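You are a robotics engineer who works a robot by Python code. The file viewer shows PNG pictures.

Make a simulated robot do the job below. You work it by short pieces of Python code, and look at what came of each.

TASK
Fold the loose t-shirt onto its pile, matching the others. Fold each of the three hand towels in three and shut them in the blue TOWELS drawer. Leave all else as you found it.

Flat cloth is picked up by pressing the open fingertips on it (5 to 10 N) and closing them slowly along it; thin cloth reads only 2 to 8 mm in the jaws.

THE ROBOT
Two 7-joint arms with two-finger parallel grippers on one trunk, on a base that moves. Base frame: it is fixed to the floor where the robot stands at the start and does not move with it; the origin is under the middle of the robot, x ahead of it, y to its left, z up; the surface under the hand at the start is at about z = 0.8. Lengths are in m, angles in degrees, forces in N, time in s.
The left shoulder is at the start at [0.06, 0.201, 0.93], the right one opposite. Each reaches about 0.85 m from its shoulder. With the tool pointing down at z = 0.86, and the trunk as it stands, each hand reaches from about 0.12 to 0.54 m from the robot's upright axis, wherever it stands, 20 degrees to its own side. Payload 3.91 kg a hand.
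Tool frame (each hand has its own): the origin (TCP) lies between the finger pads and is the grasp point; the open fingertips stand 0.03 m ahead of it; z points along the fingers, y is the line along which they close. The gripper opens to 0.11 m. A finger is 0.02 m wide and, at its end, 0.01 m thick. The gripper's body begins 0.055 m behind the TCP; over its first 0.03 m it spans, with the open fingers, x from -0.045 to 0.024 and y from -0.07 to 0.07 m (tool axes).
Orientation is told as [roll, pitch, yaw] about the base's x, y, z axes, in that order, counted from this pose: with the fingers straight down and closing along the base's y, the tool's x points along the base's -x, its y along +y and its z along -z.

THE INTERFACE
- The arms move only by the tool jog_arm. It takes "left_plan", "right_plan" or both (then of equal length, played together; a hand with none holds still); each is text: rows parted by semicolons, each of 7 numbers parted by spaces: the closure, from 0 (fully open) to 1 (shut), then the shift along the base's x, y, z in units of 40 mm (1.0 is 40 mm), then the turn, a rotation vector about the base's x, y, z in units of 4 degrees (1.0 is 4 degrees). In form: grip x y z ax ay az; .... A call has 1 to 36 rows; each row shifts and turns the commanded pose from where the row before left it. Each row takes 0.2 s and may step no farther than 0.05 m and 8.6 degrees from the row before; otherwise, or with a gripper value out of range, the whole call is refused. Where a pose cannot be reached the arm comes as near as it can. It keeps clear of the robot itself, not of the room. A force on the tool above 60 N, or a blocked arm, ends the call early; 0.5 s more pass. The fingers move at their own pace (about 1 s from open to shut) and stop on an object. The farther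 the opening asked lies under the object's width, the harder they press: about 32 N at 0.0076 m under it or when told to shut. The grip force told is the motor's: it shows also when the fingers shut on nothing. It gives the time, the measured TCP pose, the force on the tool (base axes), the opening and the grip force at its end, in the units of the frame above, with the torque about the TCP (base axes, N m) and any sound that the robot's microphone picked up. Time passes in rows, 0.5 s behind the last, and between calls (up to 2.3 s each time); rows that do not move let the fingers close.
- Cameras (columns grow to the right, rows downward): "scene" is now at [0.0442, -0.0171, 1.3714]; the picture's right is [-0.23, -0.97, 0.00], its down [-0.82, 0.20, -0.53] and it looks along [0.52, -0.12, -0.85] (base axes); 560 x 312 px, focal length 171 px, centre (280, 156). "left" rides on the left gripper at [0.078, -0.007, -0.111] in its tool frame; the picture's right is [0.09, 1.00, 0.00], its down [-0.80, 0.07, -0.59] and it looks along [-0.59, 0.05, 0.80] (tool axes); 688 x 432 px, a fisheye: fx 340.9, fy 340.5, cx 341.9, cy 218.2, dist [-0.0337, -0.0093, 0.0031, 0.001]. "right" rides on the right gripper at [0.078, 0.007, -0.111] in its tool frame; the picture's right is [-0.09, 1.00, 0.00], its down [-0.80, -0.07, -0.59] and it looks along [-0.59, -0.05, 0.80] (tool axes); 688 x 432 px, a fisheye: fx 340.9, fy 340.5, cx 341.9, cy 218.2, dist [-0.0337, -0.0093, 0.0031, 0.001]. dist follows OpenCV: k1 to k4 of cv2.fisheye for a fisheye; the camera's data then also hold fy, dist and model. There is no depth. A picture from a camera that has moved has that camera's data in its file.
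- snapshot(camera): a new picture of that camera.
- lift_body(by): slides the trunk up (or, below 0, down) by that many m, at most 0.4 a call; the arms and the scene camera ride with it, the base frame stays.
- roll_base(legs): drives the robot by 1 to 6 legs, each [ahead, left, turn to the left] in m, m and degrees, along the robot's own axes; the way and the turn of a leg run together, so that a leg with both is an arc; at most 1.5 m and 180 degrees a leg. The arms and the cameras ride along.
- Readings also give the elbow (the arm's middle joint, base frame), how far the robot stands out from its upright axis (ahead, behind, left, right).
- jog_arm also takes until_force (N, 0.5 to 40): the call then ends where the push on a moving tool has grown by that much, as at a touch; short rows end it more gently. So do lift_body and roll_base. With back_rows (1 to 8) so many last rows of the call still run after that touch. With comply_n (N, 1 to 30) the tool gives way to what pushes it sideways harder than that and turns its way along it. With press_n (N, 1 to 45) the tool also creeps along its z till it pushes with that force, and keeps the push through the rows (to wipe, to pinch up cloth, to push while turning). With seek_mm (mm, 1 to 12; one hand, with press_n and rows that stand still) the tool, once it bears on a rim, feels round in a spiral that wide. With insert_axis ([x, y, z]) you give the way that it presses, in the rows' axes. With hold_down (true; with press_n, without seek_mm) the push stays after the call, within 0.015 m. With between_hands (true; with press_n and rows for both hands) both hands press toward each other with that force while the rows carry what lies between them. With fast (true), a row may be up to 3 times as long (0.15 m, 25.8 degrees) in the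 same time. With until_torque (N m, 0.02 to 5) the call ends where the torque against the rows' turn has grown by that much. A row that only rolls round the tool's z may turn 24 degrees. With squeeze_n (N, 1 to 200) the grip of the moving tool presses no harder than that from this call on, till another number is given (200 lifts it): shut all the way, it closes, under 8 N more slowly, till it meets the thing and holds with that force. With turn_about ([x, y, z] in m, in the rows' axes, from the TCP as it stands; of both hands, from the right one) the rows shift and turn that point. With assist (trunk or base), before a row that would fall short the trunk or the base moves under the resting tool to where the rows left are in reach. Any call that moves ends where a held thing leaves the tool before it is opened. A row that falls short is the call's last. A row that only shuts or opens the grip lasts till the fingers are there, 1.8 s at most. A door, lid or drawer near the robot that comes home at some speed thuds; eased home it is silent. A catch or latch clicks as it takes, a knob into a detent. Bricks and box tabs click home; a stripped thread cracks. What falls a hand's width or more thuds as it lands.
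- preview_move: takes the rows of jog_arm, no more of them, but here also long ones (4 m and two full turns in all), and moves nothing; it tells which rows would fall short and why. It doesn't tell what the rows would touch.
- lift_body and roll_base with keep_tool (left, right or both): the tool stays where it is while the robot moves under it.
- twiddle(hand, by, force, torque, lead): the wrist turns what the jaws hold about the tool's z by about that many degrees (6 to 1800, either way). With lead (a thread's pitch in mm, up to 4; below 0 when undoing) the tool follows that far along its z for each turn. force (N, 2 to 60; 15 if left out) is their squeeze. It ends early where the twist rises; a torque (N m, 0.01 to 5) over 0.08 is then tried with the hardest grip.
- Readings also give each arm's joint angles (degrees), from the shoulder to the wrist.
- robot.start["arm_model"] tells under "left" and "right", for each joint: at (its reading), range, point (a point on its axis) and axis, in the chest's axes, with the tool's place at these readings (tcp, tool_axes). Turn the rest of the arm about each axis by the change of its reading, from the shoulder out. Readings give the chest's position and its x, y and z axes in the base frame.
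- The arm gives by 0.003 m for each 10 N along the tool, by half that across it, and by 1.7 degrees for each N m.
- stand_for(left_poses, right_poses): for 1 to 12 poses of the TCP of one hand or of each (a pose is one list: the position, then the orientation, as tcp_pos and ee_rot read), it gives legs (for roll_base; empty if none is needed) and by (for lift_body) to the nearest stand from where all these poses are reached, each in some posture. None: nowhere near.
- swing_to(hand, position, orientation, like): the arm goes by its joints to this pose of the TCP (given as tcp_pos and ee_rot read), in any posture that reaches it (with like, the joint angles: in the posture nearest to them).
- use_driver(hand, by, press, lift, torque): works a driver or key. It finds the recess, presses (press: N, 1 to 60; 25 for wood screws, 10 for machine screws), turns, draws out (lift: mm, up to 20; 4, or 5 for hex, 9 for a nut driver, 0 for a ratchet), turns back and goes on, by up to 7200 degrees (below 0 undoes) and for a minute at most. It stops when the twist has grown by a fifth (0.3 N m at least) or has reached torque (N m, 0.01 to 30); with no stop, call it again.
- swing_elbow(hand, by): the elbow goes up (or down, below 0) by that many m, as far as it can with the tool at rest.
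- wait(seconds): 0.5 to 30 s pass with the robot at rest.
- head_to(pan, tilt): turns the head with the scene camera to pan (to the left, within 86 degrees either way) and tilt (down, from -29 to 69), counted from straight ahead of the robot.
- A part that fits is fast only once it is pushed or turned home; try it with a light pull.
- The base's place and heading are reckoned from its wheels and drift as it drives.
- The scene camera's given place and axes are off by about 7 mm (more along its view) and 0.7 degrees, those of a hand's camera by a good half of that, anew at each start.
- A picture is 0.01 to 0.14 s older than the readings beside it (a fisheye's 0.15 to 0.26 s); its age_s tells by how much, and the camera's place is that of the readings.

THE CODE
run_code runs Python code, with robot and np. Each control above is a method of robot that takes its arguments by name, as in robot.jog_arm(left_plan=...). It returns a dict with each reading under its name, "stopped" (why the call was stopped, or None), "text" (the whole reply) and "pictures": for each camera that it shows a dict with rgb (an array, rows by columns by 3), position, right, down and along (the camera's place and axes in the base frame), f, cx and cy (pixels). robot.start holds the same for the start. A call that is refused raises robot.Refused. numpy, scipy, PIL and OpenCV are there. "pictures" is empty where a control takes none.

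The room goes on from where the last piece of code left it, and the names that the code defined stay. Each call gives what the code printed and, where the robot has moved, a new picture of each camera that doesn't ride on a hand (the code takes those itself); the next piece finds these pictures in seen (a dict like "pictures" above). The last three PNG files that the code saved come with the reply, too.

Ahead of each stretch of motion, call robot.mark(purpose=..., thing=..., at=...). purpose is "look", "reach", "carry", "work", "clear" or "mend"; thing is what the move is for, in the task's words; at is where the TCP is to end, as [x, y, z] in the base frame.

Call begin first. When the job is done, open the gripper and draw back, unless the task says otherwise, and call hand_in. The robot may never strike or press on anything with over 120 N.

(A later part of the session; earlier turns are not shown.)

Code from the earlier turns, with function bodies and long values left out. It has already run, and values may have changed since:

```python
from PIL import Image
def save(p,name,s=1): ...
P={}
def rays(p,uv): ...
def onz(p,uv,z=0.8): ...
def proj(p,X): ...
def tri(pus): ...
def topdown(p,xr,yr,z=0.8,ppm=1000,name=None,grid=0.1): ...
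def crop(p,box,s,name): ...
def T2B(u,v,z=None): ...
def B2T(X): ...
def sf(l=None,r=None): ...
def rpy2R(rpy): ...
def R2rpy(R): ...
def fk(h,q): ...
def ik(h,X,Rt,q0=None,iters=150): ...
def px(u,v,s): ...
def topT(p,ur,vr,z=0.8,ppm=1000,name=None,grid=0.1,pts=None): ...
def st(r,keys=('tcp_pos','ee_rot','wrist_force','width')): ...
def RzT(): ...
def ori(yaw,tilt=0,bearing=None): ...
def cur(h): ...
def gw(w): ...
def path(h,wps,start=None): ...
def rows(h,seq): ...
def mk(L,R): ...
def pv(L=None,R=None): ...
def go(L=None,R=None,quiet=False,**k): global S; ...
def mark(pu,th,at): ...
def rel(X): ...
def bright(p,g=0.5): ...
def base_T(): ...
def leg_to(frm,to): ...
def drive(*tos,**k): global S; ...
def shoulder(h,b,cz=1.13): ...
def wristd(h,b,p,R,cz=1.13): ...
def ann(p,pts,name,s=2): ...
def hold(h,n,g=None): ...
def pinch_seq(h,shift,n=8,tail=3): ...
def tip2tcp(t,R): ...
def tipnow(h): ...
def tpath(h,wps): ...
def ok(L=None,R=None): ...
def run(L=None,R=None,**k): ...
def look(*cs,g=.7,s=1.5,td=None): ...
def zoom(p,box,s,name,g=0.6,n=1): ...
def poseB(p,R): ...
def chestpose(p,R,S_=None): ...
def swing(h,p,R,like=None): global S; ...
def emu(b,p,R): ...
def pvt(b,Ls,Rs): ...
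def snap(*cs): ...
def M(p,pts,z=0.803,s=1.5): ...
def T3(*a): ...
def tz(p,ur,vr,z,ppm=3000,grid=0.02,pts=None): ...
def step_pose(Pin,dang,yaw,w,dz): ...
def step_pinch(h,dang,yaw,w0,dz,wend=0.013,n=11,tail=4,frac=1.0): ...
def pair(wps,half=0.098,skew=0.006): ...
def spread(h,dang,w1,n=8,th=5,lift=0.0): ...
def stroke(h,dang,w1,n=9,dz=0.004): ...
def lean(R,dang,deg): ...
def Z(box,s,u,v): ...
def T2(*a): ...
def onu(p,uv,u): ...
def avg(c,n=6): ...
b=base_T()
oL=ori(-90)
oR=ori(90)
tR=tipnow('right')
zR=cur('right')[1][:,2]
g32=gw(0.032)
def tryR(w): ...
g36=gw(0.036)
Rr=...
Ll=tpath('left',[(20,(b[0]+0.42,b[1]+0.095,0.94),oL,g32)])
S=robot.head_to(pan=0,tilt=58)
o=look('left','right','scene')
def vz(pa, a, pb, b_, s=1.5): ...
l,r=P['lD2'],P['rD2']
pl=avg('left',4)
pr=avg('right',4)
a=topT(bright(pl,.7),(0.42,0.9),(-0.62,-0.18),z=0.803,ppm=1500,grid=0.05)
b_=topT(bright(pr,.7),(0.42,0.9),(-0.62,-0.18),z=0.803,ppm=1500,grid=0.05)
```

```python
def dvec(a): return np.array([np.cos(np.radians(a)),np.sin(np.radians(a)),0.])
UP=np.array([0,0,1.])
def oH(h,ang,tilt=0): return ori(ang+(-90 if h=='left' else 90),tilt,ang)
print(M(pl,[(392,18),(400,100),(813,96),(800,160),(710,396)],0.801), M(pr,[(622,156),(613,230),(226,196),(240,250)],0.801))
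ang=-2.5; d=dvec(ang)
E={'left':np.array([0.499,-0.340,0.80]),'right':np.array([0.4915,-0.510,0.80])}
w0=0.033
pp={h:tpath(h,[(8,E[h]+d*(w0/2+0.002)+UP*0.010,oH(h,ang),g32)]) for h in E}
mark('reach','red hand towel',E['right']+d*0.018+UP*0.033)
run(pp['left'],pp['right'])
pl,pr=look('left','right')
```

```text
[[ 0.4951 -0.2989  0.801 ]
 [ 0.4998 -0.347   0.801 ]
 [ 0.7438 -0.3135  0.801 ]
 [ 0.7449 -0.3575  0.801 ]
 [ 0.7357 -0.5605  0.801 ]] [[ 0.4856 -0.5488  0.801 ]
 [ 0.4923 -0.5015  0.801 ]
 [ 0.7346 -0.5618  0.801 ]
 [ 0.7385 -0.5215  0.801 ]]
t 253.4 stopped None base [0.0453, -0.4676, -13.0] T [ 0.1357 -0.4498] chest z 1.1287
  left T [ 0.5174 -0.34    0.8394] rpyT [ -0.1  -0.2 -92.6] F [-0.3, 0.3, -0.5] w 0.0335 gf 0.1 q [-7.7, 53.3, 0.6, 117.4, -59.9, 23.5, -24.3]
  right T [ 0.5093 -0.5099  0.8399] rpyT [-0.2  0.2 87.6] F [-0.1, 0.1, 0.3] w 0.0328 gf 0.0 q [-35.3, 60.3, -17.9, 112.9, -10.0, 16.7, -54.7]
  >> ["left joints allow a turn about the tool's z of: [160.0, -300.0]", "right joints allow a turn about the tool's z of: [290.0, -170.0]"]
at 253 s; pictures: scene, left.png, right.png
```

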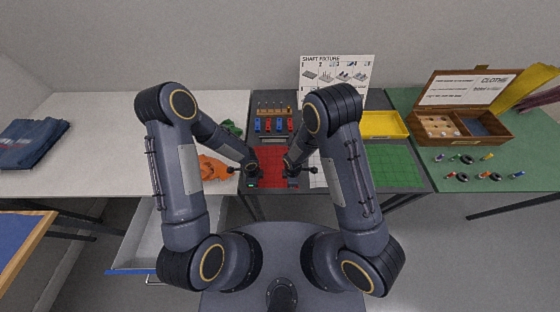

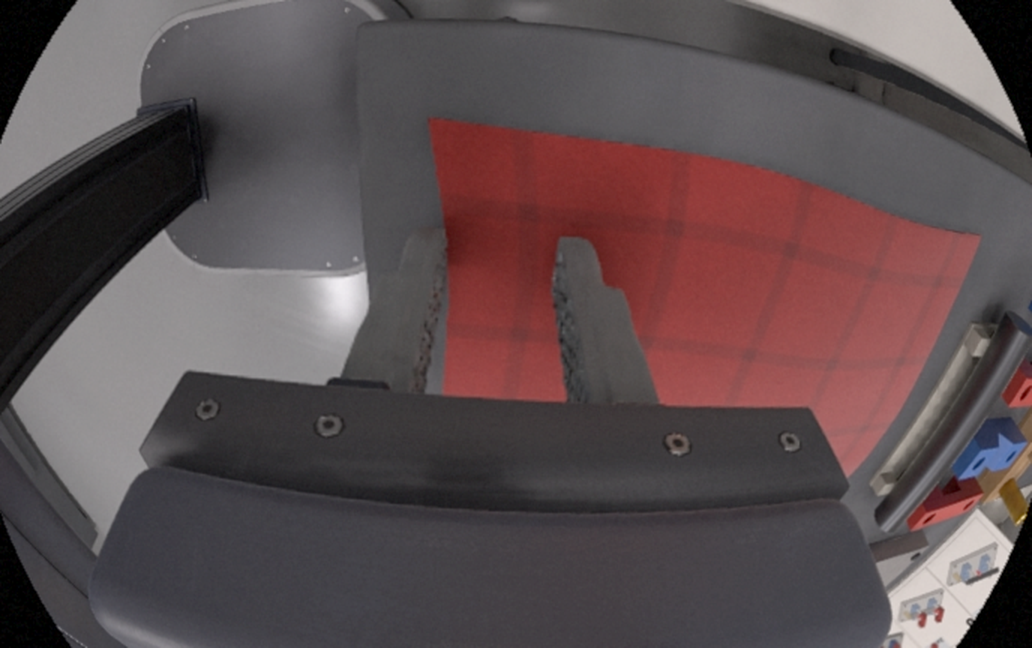

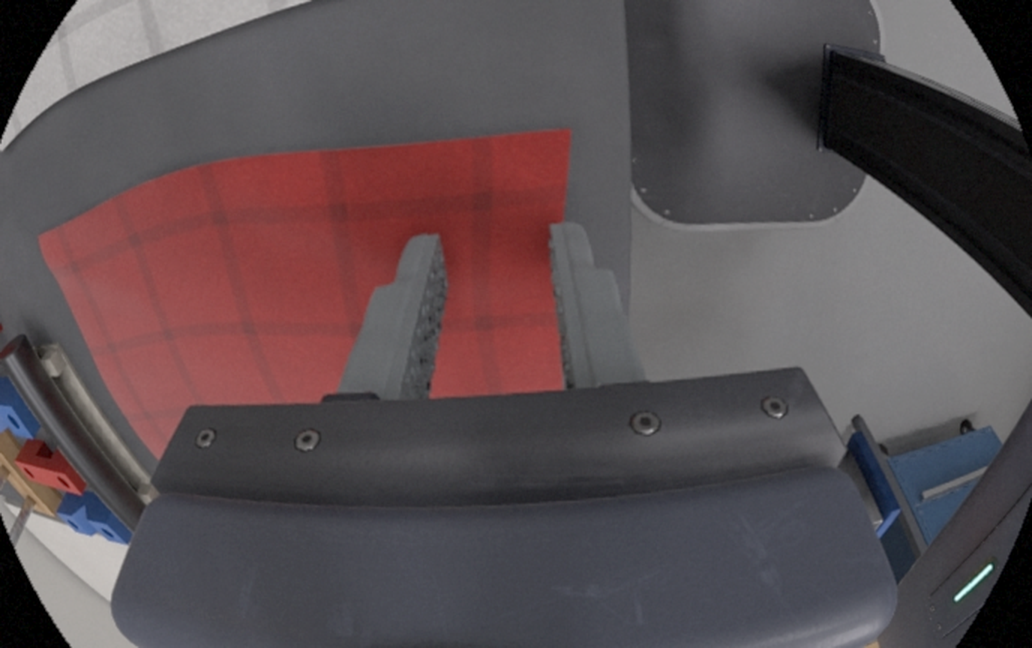

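```python
mark('work','red hand towel',cur('right')[0]+d*0.013-UP*0.008)
go(hold('left',5),hold('right',5),press_n=7)
print(tipnow('left'),tipnow('right'))
if min(S['left_wrist_force'][2],S['right_wrist_force'][2])>4:
    go(pinch_seq('left',d*0.013),pinch_seq('right',d*0.013),press_n=7)
pl,pr=look('left','right')
```

```text
t 255.5 stopped None base [0.0453, -0.4676, -13.0] T [ 0.1357 -0.4498] chest z 1.1287
  left T [ 0.5165 -0.34    0.8313] rpyT [ -0.2  -0.2 -92.8] F [-1.3, 1.0, 7.9] w 0.0311 gf 0.0 q [-8.1, 54.7, -0.4, 116.9, -60.8, 22.3, -23.5]
  right T [ 0.5093 -0.5102  0.8313] rpyT [-0.1  0.1 87.6] F [0.6, 0.4, 2.5] w 0.0317 gf 0.0 q [-34.6, 61.8, -17.7, 112.3, -10.1, 15.9, -54.7]
  >> ["left joints allow a turn about the tool's z of: [160.0, -300.0]", "right joints allow a turn about the tool's z of: [290.0, -170.0]"]
[ 0.5164 -0.3401  0.8013] [ 0.5094 -0.5103  0.8013]
at 256 s; pictures: scene, left.png, right.png
```

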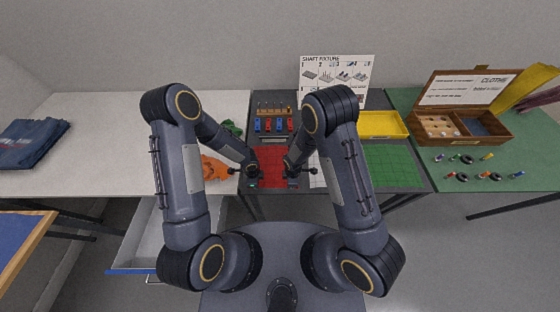

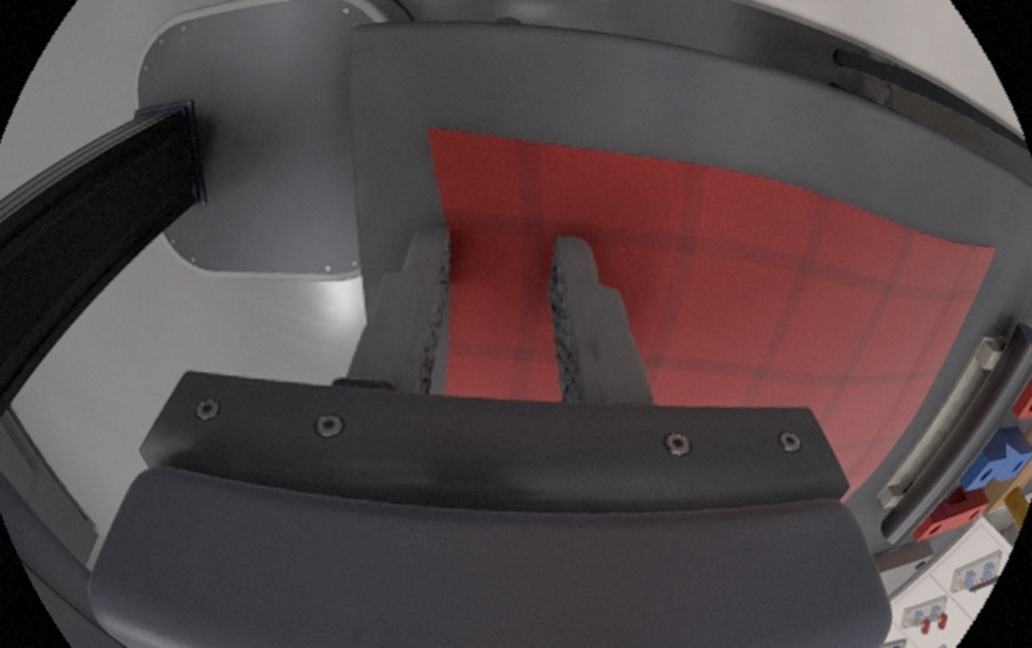

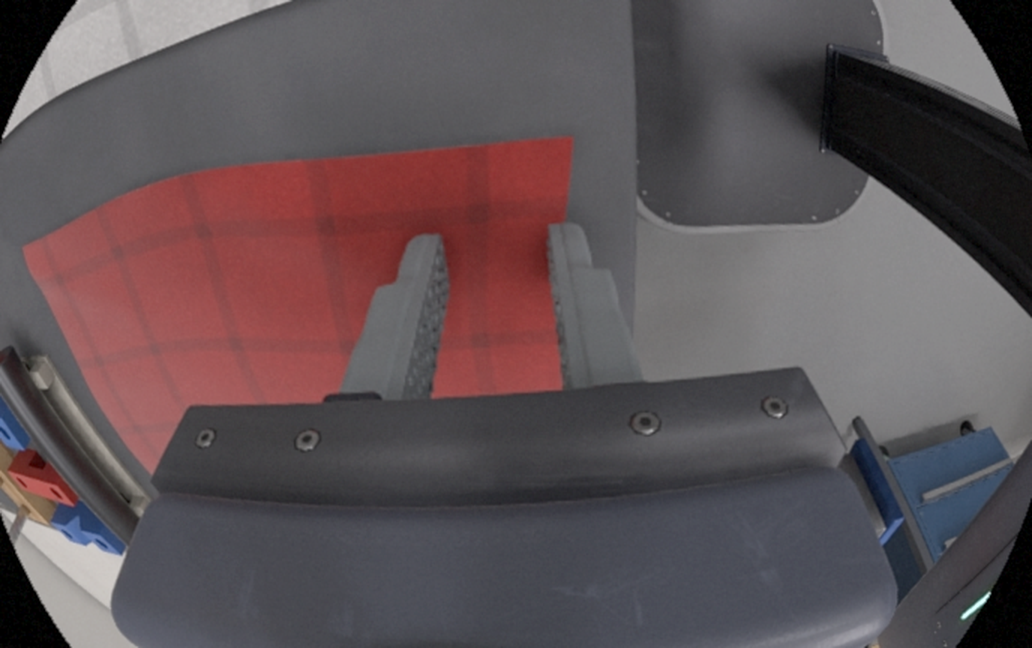

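```python
go(hold('left',2)+pinch_seq('left',d*0.013),hold('right',2)+pinch_seq('right',d*0.013),press_n=7)
print(tipnow('left'),tipnow('right'))
pl,pr=look('left','right')
```

```text
t 258.7 stopped None base [0.0453, -0.4676, -13.0] T [ 0.1357 -0.4498] chest z 1.1288
  left T [ 0.5294 -0.3414  0.8314] rpyT [ -0.3  -0.3 -92.4] F [-3.7, 0.6, 7.4] w 0.007 gf 13.4 q [-6.2, 55.3, 1.6, 114.1, -58.8, 24.7, -26.4]
  right T [ 0.5209 -0.5105  0.8312] rpyT [ 0.2  0.1 87.6] F [-2.6, 2.1, 4.5] w 0.0 gf 0.7 q [-33.0, 62.0, -17.1, 109.8, -10.5, 18.0, -55.5]
  >> ["left joints allow a turn about the tool's z of: [160.0, -300.0]", "right joints allow a turn about the tool's z of: [290.0, -160.0]"]
[ 0.5292 -0.3415  0.8014] [ 0.5208 -0.5105  0.8012]
at 259 s; pictures: scene, left.png, right.png
```

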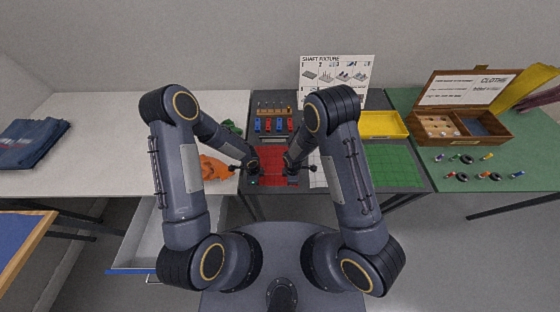

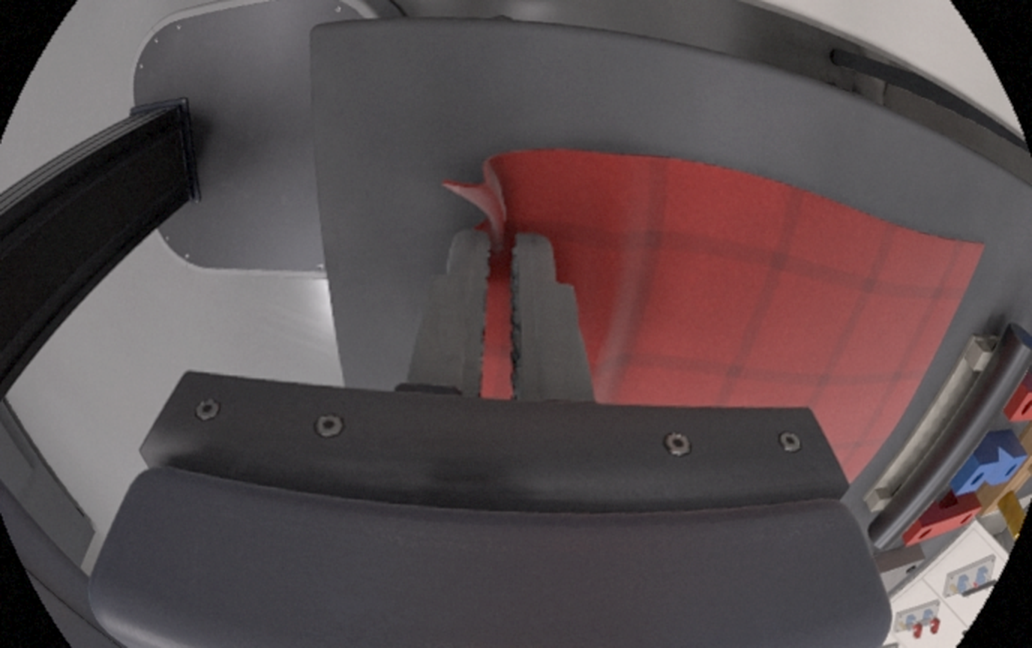

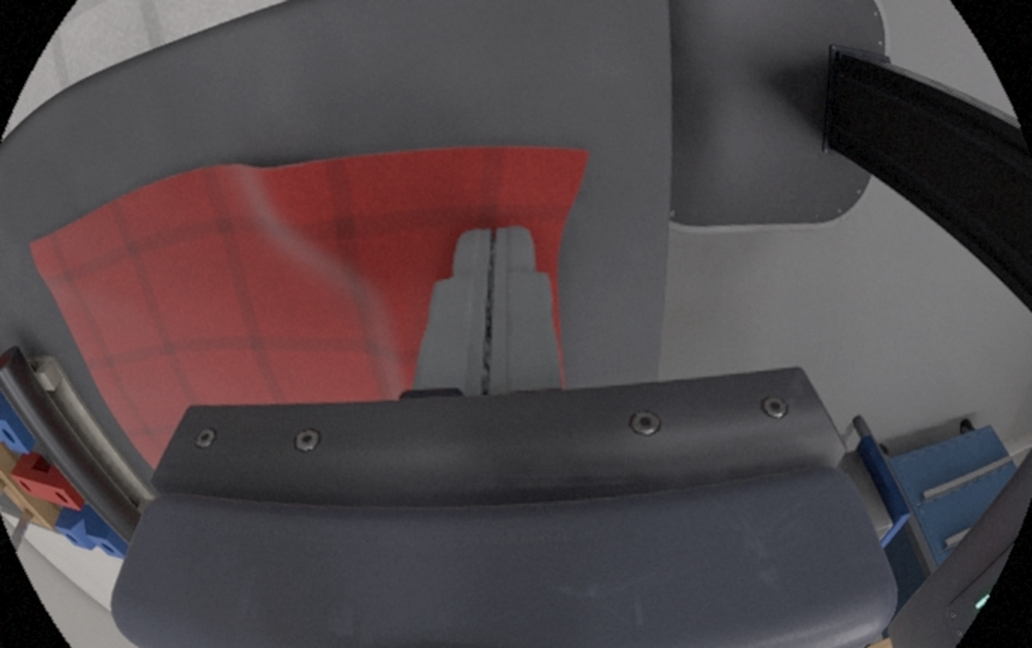

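```python
print(M(pr,[(587,152),(570,205),(561,250),(560,320),(565,385)],0.802))
print(M(pr,[(240,166),(300,250),(370,300),(400,385)],0.806))
print(cur('right')[0])
```

```text
[[ 0.491  -0.5422  0.802 ]
 [ 0.4973 -0.5259  0.802 ]
 [ 0.5014 -0.5109  0.802 ]
 [ 0.5038 -0.4841  0.802 ]
 [ 0.5042 -0.4536  0.802 ]]
[[ 0.5948 -0.5583  0.806 ]
 [ 0.5835 -0.5258  0.806 ]
 [ 0.5651 -0.5035  0.806 ]
 [ 0.565  -0.4652  0.806 ]]
[ 0.5209 -0.5105  0.8312]
at 259 s; pictures: none, as the robot has not moved
```

```python
w1=0.038
t0=tipnow('right'); tg=np.array([0.5014,-0.511,0.80])+d*(w1/2-0.002)
mark('mend','red hand towel',tg+UP*0.031)
run(None,tpath('right',[(2,t0+UP*0.010,None,1.0),(5,tg+UP*0.011,oH('right',ang),gw(w1)),(7,tg+UP*0.006,None,gw(w1))]))
go(None,hold('right',6),press_n=8)
pr,=look('right')
```

```text
t 260.4 stopped None base [0.0453, -0.4676, -13.0] T [ 0.1357 -0.4498] chest z 1.1287
  left T [ 0.5294 -0.3415  0.8314] rpyT [ -0.3  -0.2 -92.4] F [-4.0, 0.6, 7.6] w 0.007 gf 12.9 q [-6.2, 55.2, 1.6, 114.3, -58.9, 24.7, -26.3]
  right T [ 0.5193 -0.5122  0.8343] rpyT [-0.3  0.  87.6] F [0.1, 0.3, 0.5] w 0.038 gf 0.0 q [-33.6, 61.3, -17.5, 110.9, -10.8, 17.1, -55.2]
  >> ["right joints allow a turn about the tool's z of: [290.0, -160.0]"]
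t 261.8 stopped None base [0.0453, -0.4676, -13.0] T [ 0.1357 -0.4498] chest z 1.1287
  left T [ 0.5294 -0.3415  0.8314] rpyT [ -0.3  -0.2 -92.4] F [-3.6, 0.9, 7.2] w 0.007 gf 13.8 q [-6.2, 55.2, 1.6, 114.2, -58.8, 24.7, -26.4]
  right T [ 0.5205 -0.5128  0.8313] rpyT [-0.2  0.  87.6] F [-0.4, -1.2, 8.2] w 0.038 gf 0.1 q [-33.1, 61.8, -17.3, 110.4, -10.9, 17.2, -55.3]
  >> ["right joints allow a turn about the tool's z of: [290.0, -160.0]"]
at 262 s; pictures: scene, right.png
```

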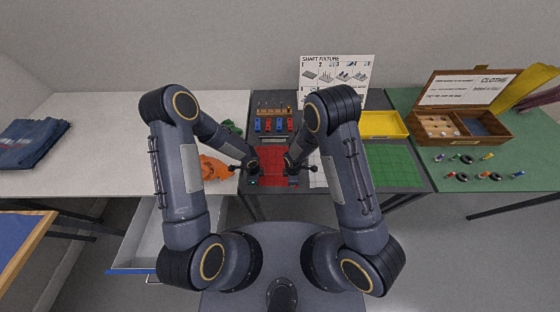

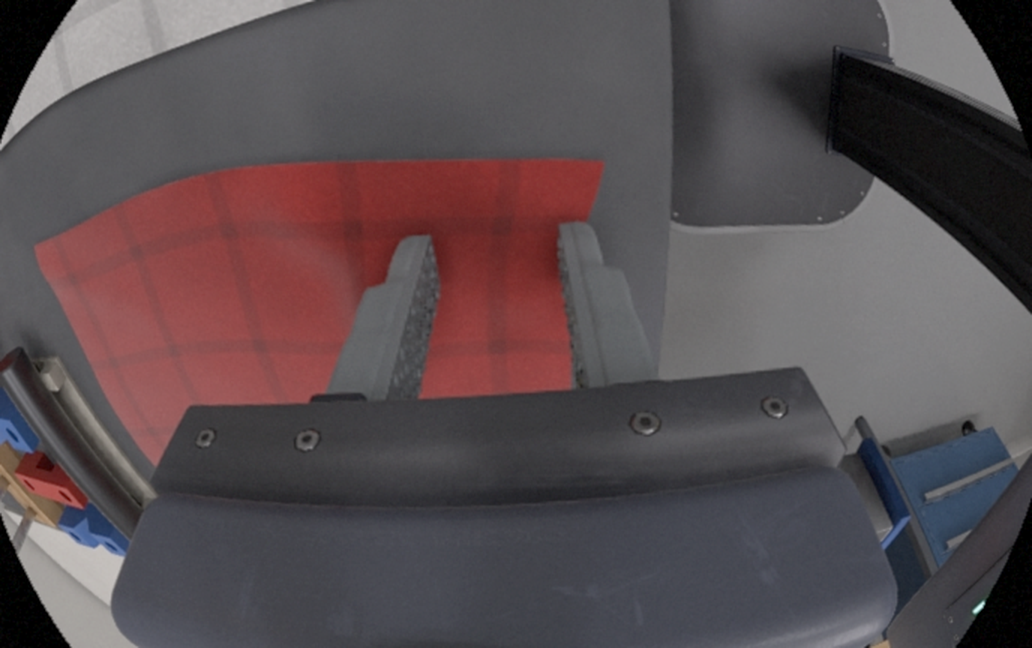

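```python
e=M(pr,[(603,162),(590,220),(575,340)],0.802); print(e)
t0=tipnow('right'); tg=t0-d*0.0105
run(None,tpath('right',[(1,t0+UP*0.006,None,None),(3,tg+UP*0.005,None,None)]))
go(None,hold('right',6),press_n=8)
pr,=look('right')
```

```text
[[ 0.4863 -0.5409  0.802 ]
 [ 0.4914 -0.5225  0.802 ]
 [ 0.499  -0.477   0.802 ]]
t 262.8 stopped None base [0.0453, -0.4676, -13.0] T [ 0.1357 -0.4498] chest z 1.1287
  left T [ 0.5294 -0.3415  0.8314] rpyT [ -0.3  -0.2 -92.4] F [-3.6, 0.5, 7.1] w 0.007 gf 13.2 q [-6.2, 55.2, 1.6, 114.2, -58.9, 24.7, -26.3]
  right T [ 0.5095 -0.5118  0.834 ] rpyT [-0.4  0.  87.6] F [0.2, 0.2, 0.4] w 0.038 gf 0.0 q [-34.5, 61.2, -17.7, 112.8, -10.8, 15.6, -54.4]
  >> ["right joints allow a turn about the tool's z of: [290.0, -170.0]"]
t 264.1 stopped None base [0.0453, -0.4676, -13.0] T [ 0.1357 -0.4498] chest z 1.1287
  left T [ 0.5294 -0.3415  0.8314] rpyT [ -0.3  -0.2 -92.4] F [-3.6, 1.2, 7.7] w 0.007 gf 13.3 q [-6.2, 55.2, 1.6, 114.2, -58.8, 24.7, -26.4]
  right T [ 0.5095 -0.5116  0.8307] rpyT [-0.7  0.  87.6] F [-0.8, -0.9, 7.7] w 0.038 gf 0.2 q [-34.6, 61.8, -17.8, 112.7, -10.8, 14.9, -54.1]
  >> ["right joints allow a turn about the tool's z of: [290.0, -170.0]"]
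at 264 s; pictures: scene, right.png
```

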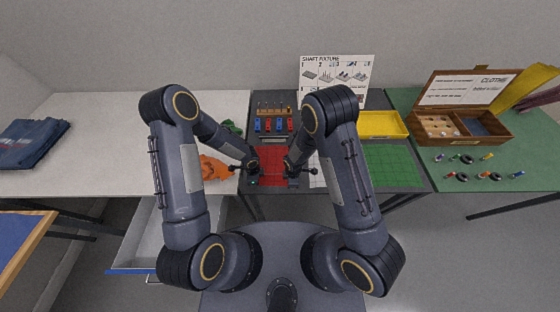

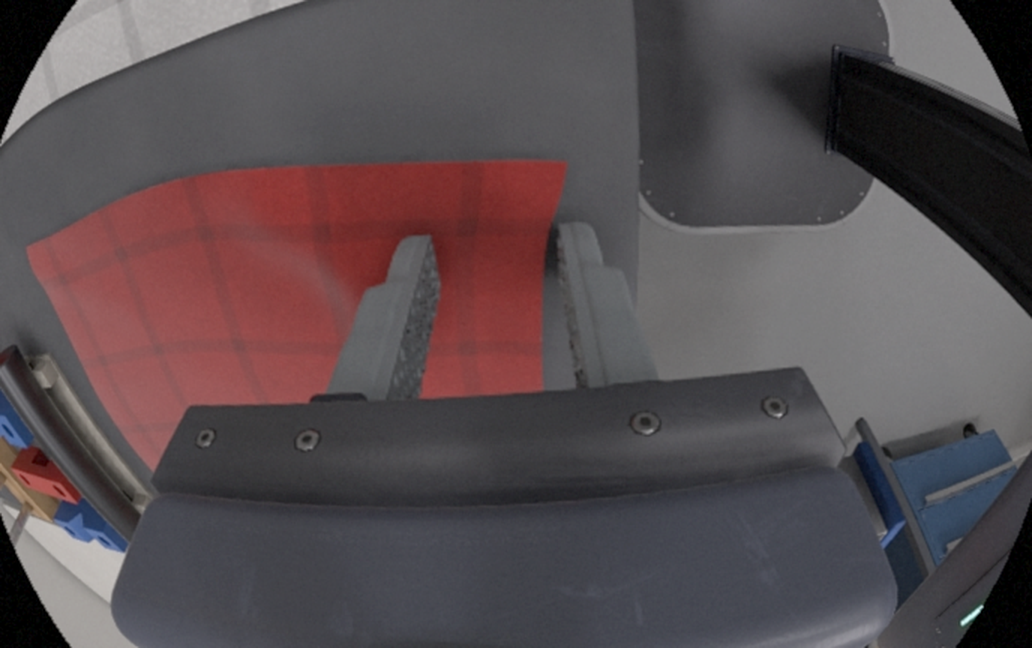

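```python
mark('work','red hand towel',cur('right')[0]+d*0.013)
go(None,pinch_seq('right',d*0.013,n=9),press_n=8)
print(tipnow('left'),tipnow('right'))
pr,=look('right')
```

```text
t 267.1 stopped None base [0.0452, -0.4676, -13.0] T [ 0.1356 -0.4498] chest z 1.1287
  left T [ 0.5294 -0.3414  0.8314] rpyT [ -0.3  -0.3 -92.4] F [-3.1, 0.8, 6.8] w 0.007 gf 13.2 q [-6.2, 55.3, 1.6, 114.2, -58.8, 24.7, -26.4]
  right T [ 0.5218 -0.5119  0.831 ] rpyT [ 0.1 -0.3 87.4] F [-3.7, 2.0, 8.6] w 0.0025 gf 32.1 q [-32.4, 61.8, -16.8, 109.9, -11.1, 17.7, -55.2]
  >> ["right joints allow a turn about the tool's z of: [290.0, -160.0]"]
[ 0.5292 -0.3415  0.8014] [ 0.5218 -0.5118  0.801 ]
at 267 s; pictures: scene, right.png
```

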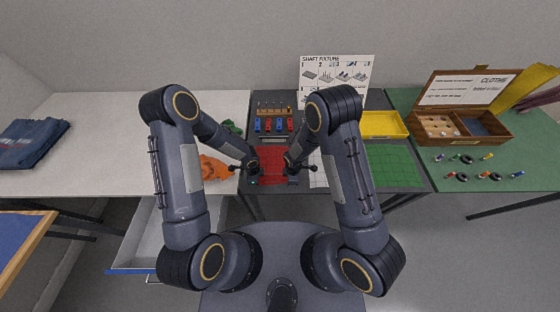

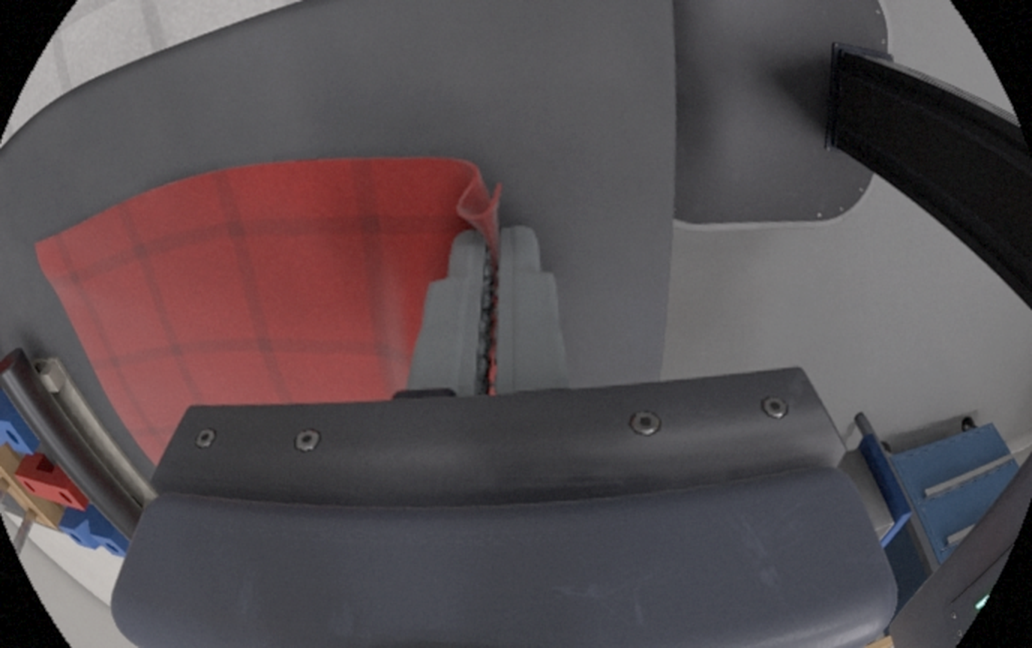

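```python
def foldpath(h,ang,sgn,reach,hl=0.011,tilt=35,n=14):
    """sgn +1: fold away (along ang), -1: toward me. reach = x_hand+h counted from the pinch point"""
    t0=tipnow(h); t0[2]=0.8015; dd=dvec(ang)*sgn; a=reach/2
    return tpath(h,[(1,t0+UP*0.004+dd*0.001,None,1.0),(4,t0+dd*a*0.48+UP*a*0.56,oH(h,ang,-sgn*tilt*0.15),1.0),(7,t0+dd*a*0.98+UP*a*0.92,oH(h,ang,-sgn*tilt*0.45),1.0),
                    (10,t0+dd*(reach-a*0.62)+UP*a*0.62,oH(h,ang,-sgn*tilt*0.8),1.0),(n,t0+dd*(reach-hl)+UP*hl,oH(h,ang,-sgn*tilt),1.0)])
Lp=foldpath('left',ang,1,0.098); Rp=foldpath('right',ang,1,0.098)
mark('work','red hand towel',Rp[-1][0])
run(Lp,Rp)
print(tipnow('left'),tipnow('right'))
pl,pr,ps=look('left','right','scene')
zoom(ps,(220,110,340,210),8,'scene.png')
```

```text
t 270.5 stopped None base [0.0453, -0.4676, -13.0] T [ 0.1357 -0.4498] chest z 1.1287
  left T [ 0.634  -0.3457  0.8351] rpyT [-34.6   0.  -92.8] F [-0.1, 0.5, 0.7] w 0.0018 gf 32.1 q [4.3, 78.4, 17.2, 57.5, -30.7, 86.0, -65.9]
  right T [ 0.6266 -0.5166  0.834 ] rpyT [34.7  0.2 87.6] F [0.5, 0.2, 0.3] w 0.0025 gf 32.0 q [-12.8, 81.6, -6.0, 52.8, -4.5, 83.5, -71.4]
  >> ["left joints allow a turn about the tool's z of: [120.0, -270.0]", "right joints allow a turn about the tool's z of: [270.0, -110.0]"]
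[ 0.617  -0.3449  0.8104] [ 0.6096 -0.516   0.8093]
at 271 s; pictures: scene, left.png, right.png, scene.png
```

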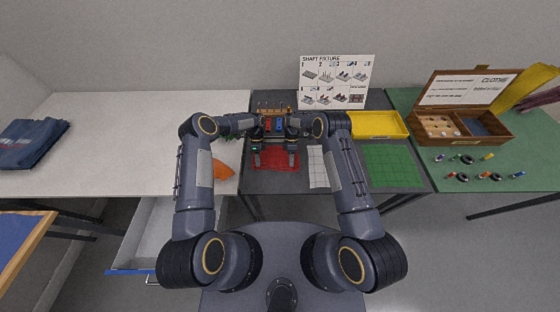

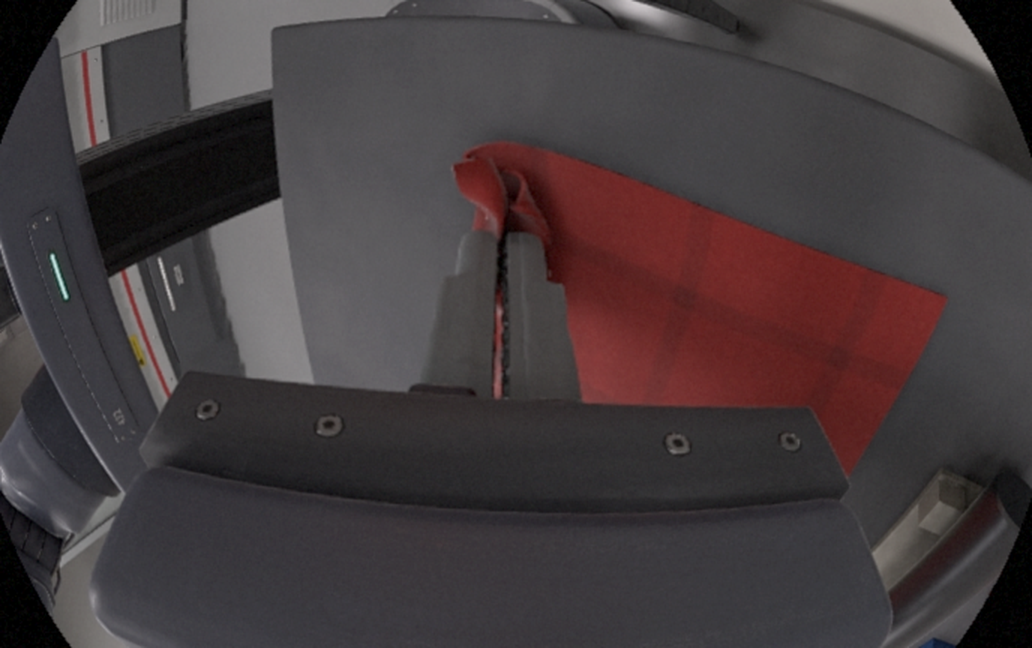

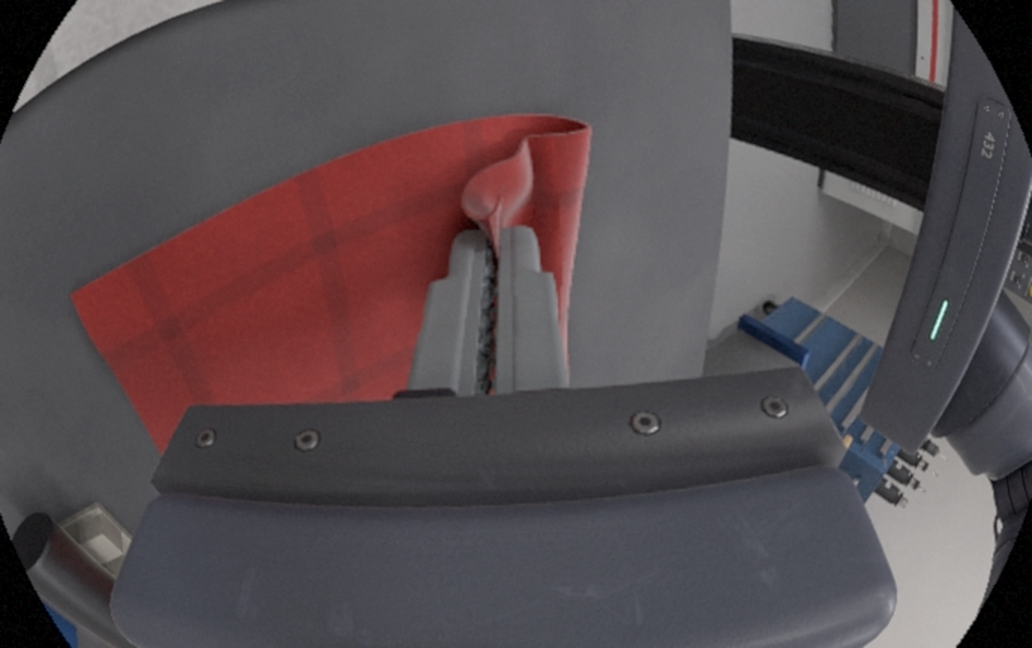

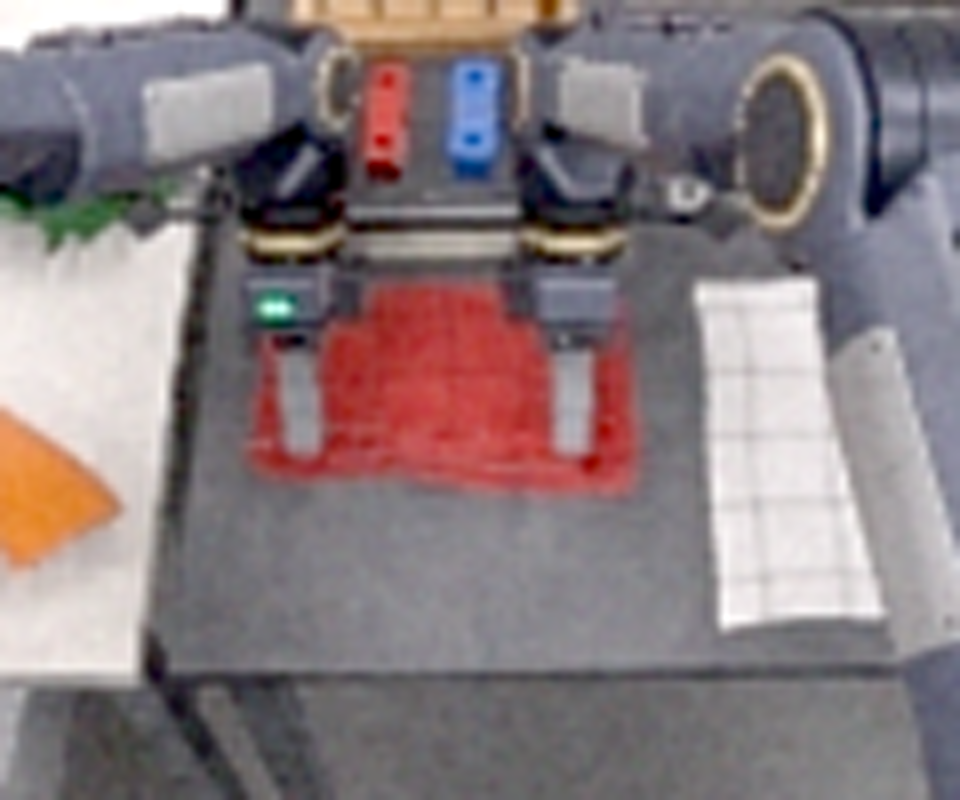

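```python
print('L',M(pl,[(465,152),(500,142),(474,225),(946,297),(698,204),(875,275)],0.803))
print('R',M(pr,[(590,127),(580,230),(568,370),(73,297),(473,120),(300,178),(125,270)],0.803))
pl=avg('left',4); pr=avg('right',4)
zoom(pl,(270,70,410,210),7,'left.png'); zoom(pr,(280,60,420,200),7,'right.png')
ps=avg('scene',8); zoom(ps,(240,130,320,190),12,'scene.png')
```

```text
L [[ 0.597  -0.3142  0.803 ]
 [ 0.6107 -0.3085  0.803 ]
 [ 0.6012 -0.3392  0.803 ]
 [ 0.7448 -0.3102  0.803 ]
 [ 0.6732 -0.3116  0.803 ]
 [ 0.7234 -0.3128  0.803 ]]
R [[ 0.5624 -0.5462  0.803 ]
 [ 0.5705 -0.5083  0.803 ]
 [ 0.5813 -0.4452  0.803 ]
 [ 0.7301 -0.5598  0.803 ]
 [ 0.6072 -0.5594  0.803 ]
 [ 0.6597 -0.5602  0.803 ]
 [ 0.7125 -0.5586  0.803 ]]
at 271 s; pictures: left.png, right.png, scene.png
```

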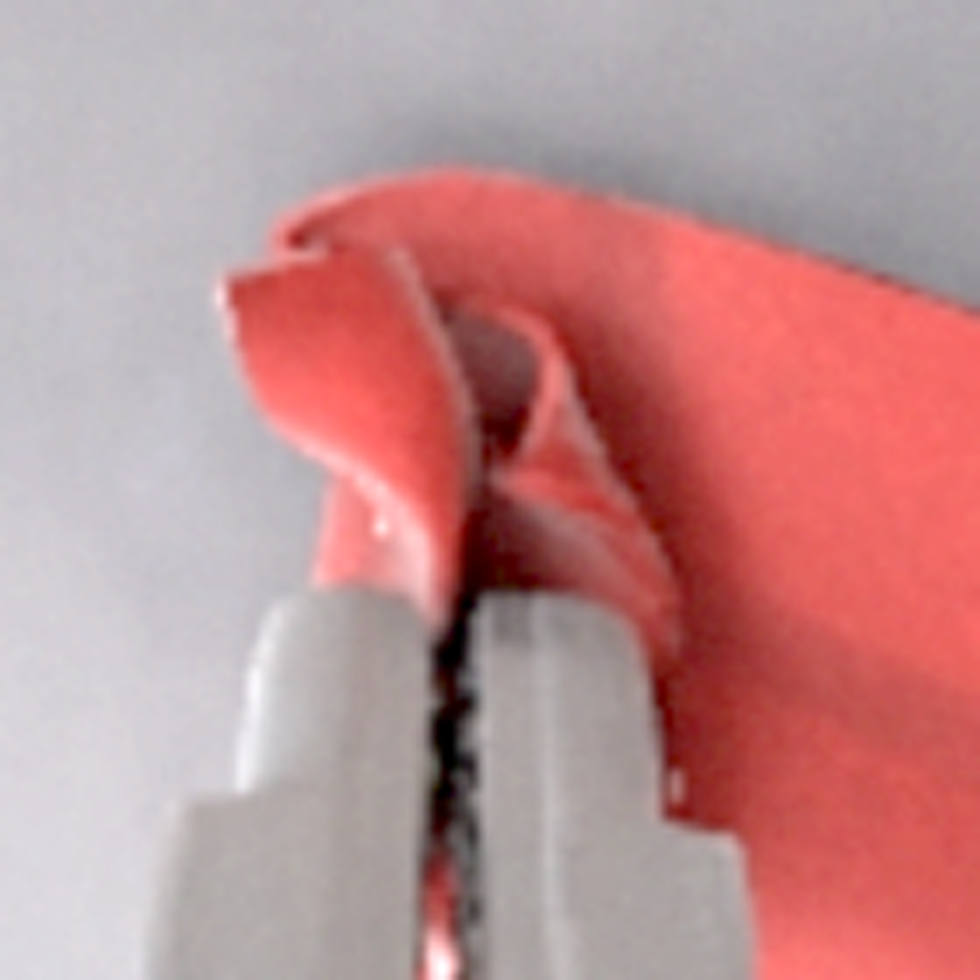

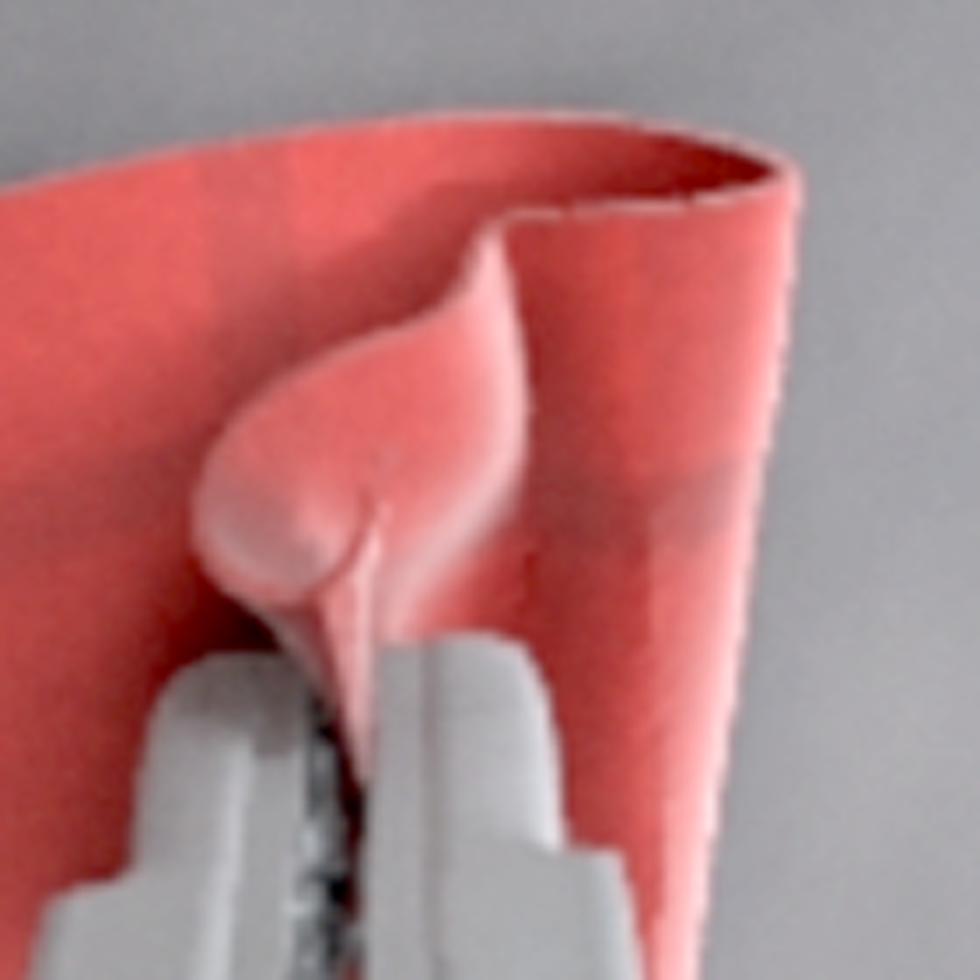

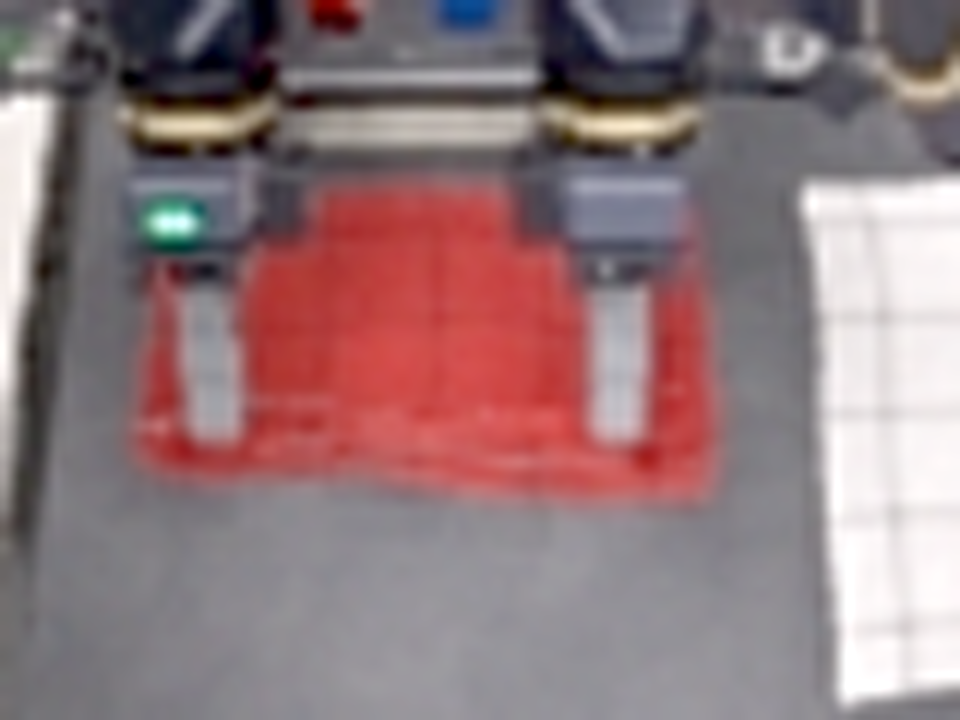

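```python
def fp(h,pts,sgn=1):
    """pts: (row, x from the original edge E[h], height, tilt)"""
    dd=dvec(ang)*sgn
    return tpath(h,[(r_,E[h]+dd*x+UP*(0.0015+z),oH(h,ang,-sgn*t),1.0) for r_,x,z,t in pts])
pts=[(4,0.078,0.043,16),(7,0.048,0.038,5),(10,0.034,0.020,0)]
Lp=fp('left',pts); Rp=fp('right',pts)
mark('mend','red hand towel',Rp[-1][0])
run(Lp,Rp)
pl,pr=look('left','right')
```

```text
t 273.0 stopped None base [0.0453, -0.4676, -13.0] T [ 0.1357 -0.4498] chest z 1.1287
  left T [ 0.5328 -0.3415  0.8513] rpyT [ -0.2  -0.2 -92.4] F [-0.1, 0.3, -0.4] w 0.0018 gf 32.3 q [-5.9, 51.9, 3.4, 114.8, -55.6, 27.5, -29.5]
  right T [ 0.5261 -0.5115  0.8521] rpyT [ 0.  -0.3 87.2] F [0.5, 0.3, 0.5] w 0.0025 gf 32.5 q [-32.4, 58.1, -15.8, 110.4, -13.6, 20.8, -53.2]
  >> ["left joints allow a turn about the tool's z of: [150.0, -300.0]", "right joints allow a turn about the tool's z of: [290.0, -160.0]"]
at 273 s; pictures: scene, left.png, right.png
```

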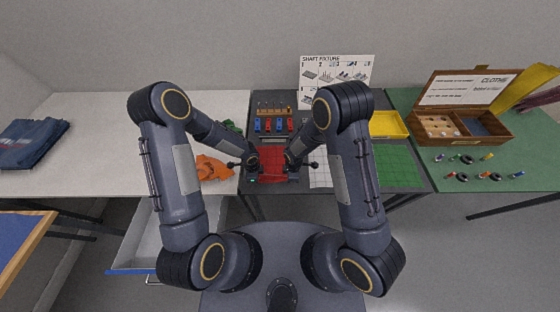

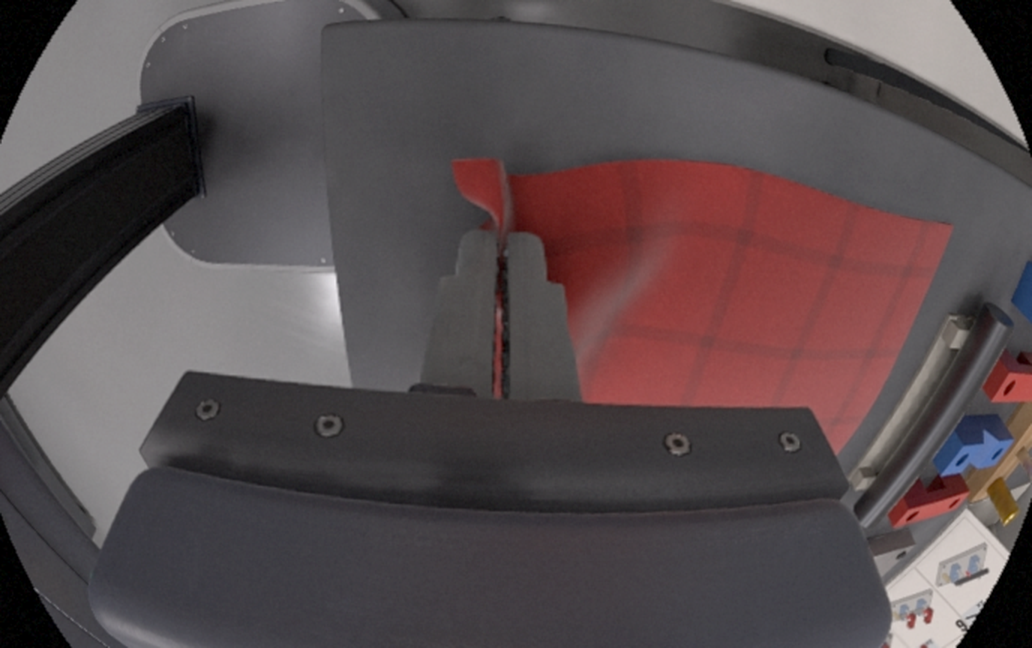

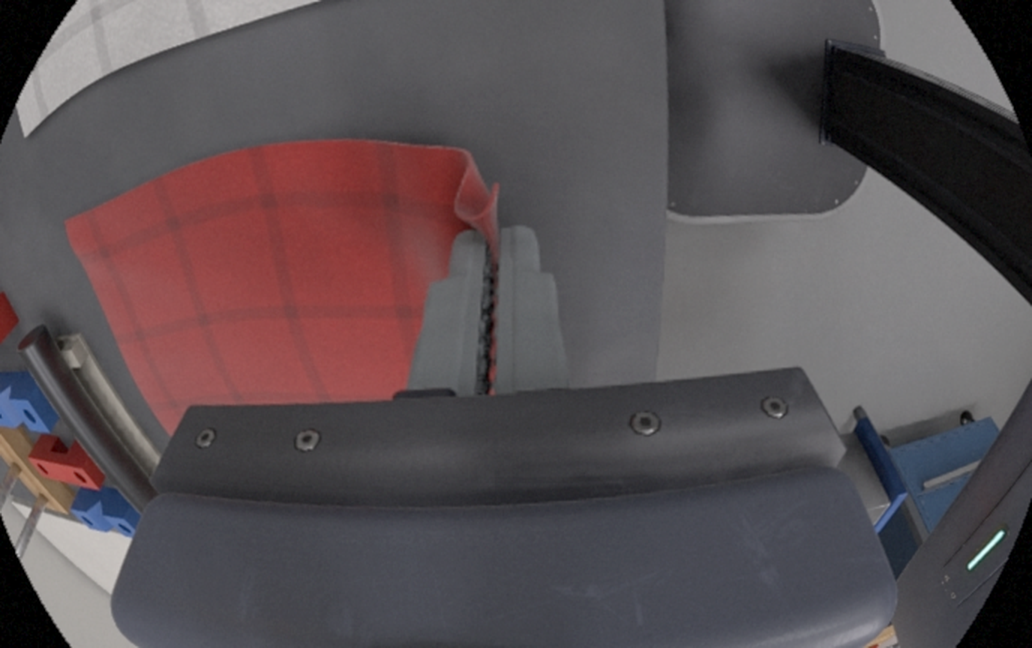

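```python
print('L edge',M(pl,[(515,176),(628,163),(757,170),(853,203),(923,220),(951,225)],0.802))
print('L stripe',M(pl,[(520,255),(635,232),(746,238),(836,262),(903,272),(935,270)],0.802))
print('R edge',M(pr,[(465,150),(385,142),(257,146),(157,180),(92,210),(66,222)],0.802))
print('R stripe',M(pr,[(390,200),(268,202),(174,220),(105,250)],0.802))
print('orig L',M(P['lT0'],[(448,67),(541,76),(629,92),(709,111),(782,127)],0.801))
print('orig R',M(P['rT0'],[(574,190),(489,192),(404,193),(329,201),(261,218)],0.801))
pl=avg('left',4); pr=avg('right',4)
zoom(pl,(280,80,480,270),5,'left.png'); zoom(pr,(190,70,390,260),5,'right.png')
```

```text
L edge [[ 0.537  -0.3196  0.802 ]
 [ 0.574  -0.3122  0.802 ]
 [ 0.6219 -0.3084  0.802 ]
 [ 0.6706 -0.314   0.802 ]
 [ 0.7173 -0.3139  0.802 ]
 [ 0.7401 -0.3125  0.802 ]]
L stripe [[ 0.5401 -0.3495  0.802 ]
 [ 0.5803 -0.3376  0.802 ]
 [ 0.6245 -0.3358  0.802 ]
 [ 0.672  -0.3413  0.802 ]
 [ 0.7168 -0.3413  0.802 ]
 [ 0.741  -0.3374  0.802 ]]
R edge [[ 0.5333 -0.5421  0.802 ]
 [ 0.559  -0.5498  0.802 ]
 [ 0.6061 -0.5598  0.802 ]
 [ 0.658  -0.5604  0.802 ]
 [ 0.7062 -0.5597  0.802 ]
 [ 0.7307 -0.5599  0.802 ]]
R stripe [[ 0.5622 -0.5287  0.802 ]
 [ 0.609  -0.5378  0.802 ]
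 [ 0.657  -0.5414  0.802 ]
 [ 0.7091 -0.5388  0.802 ]]
orig L [[ 0.5262 -0.3279  0.801 ]
 [ 0.5764 -0.3309  0.801 ]
 [ 0.6255 -0.3349  0.801 ]
 [ 0.6746 -0.3386  0.801 ]
 [ 0.7256 -0.3388  0.801 ]]
orig R [[ 0.5147 -0.5297  0.801 ]
 [ 0.564  -0.5337  0.801 ]
 [ 0.6139 -0.5401  0.801 ]
 [ 0.6619 -0.5431  0.801 ]
 [ 0.7132 -0.541   0.801 ]]
at 273 s; pictures: left.png, right.png
```

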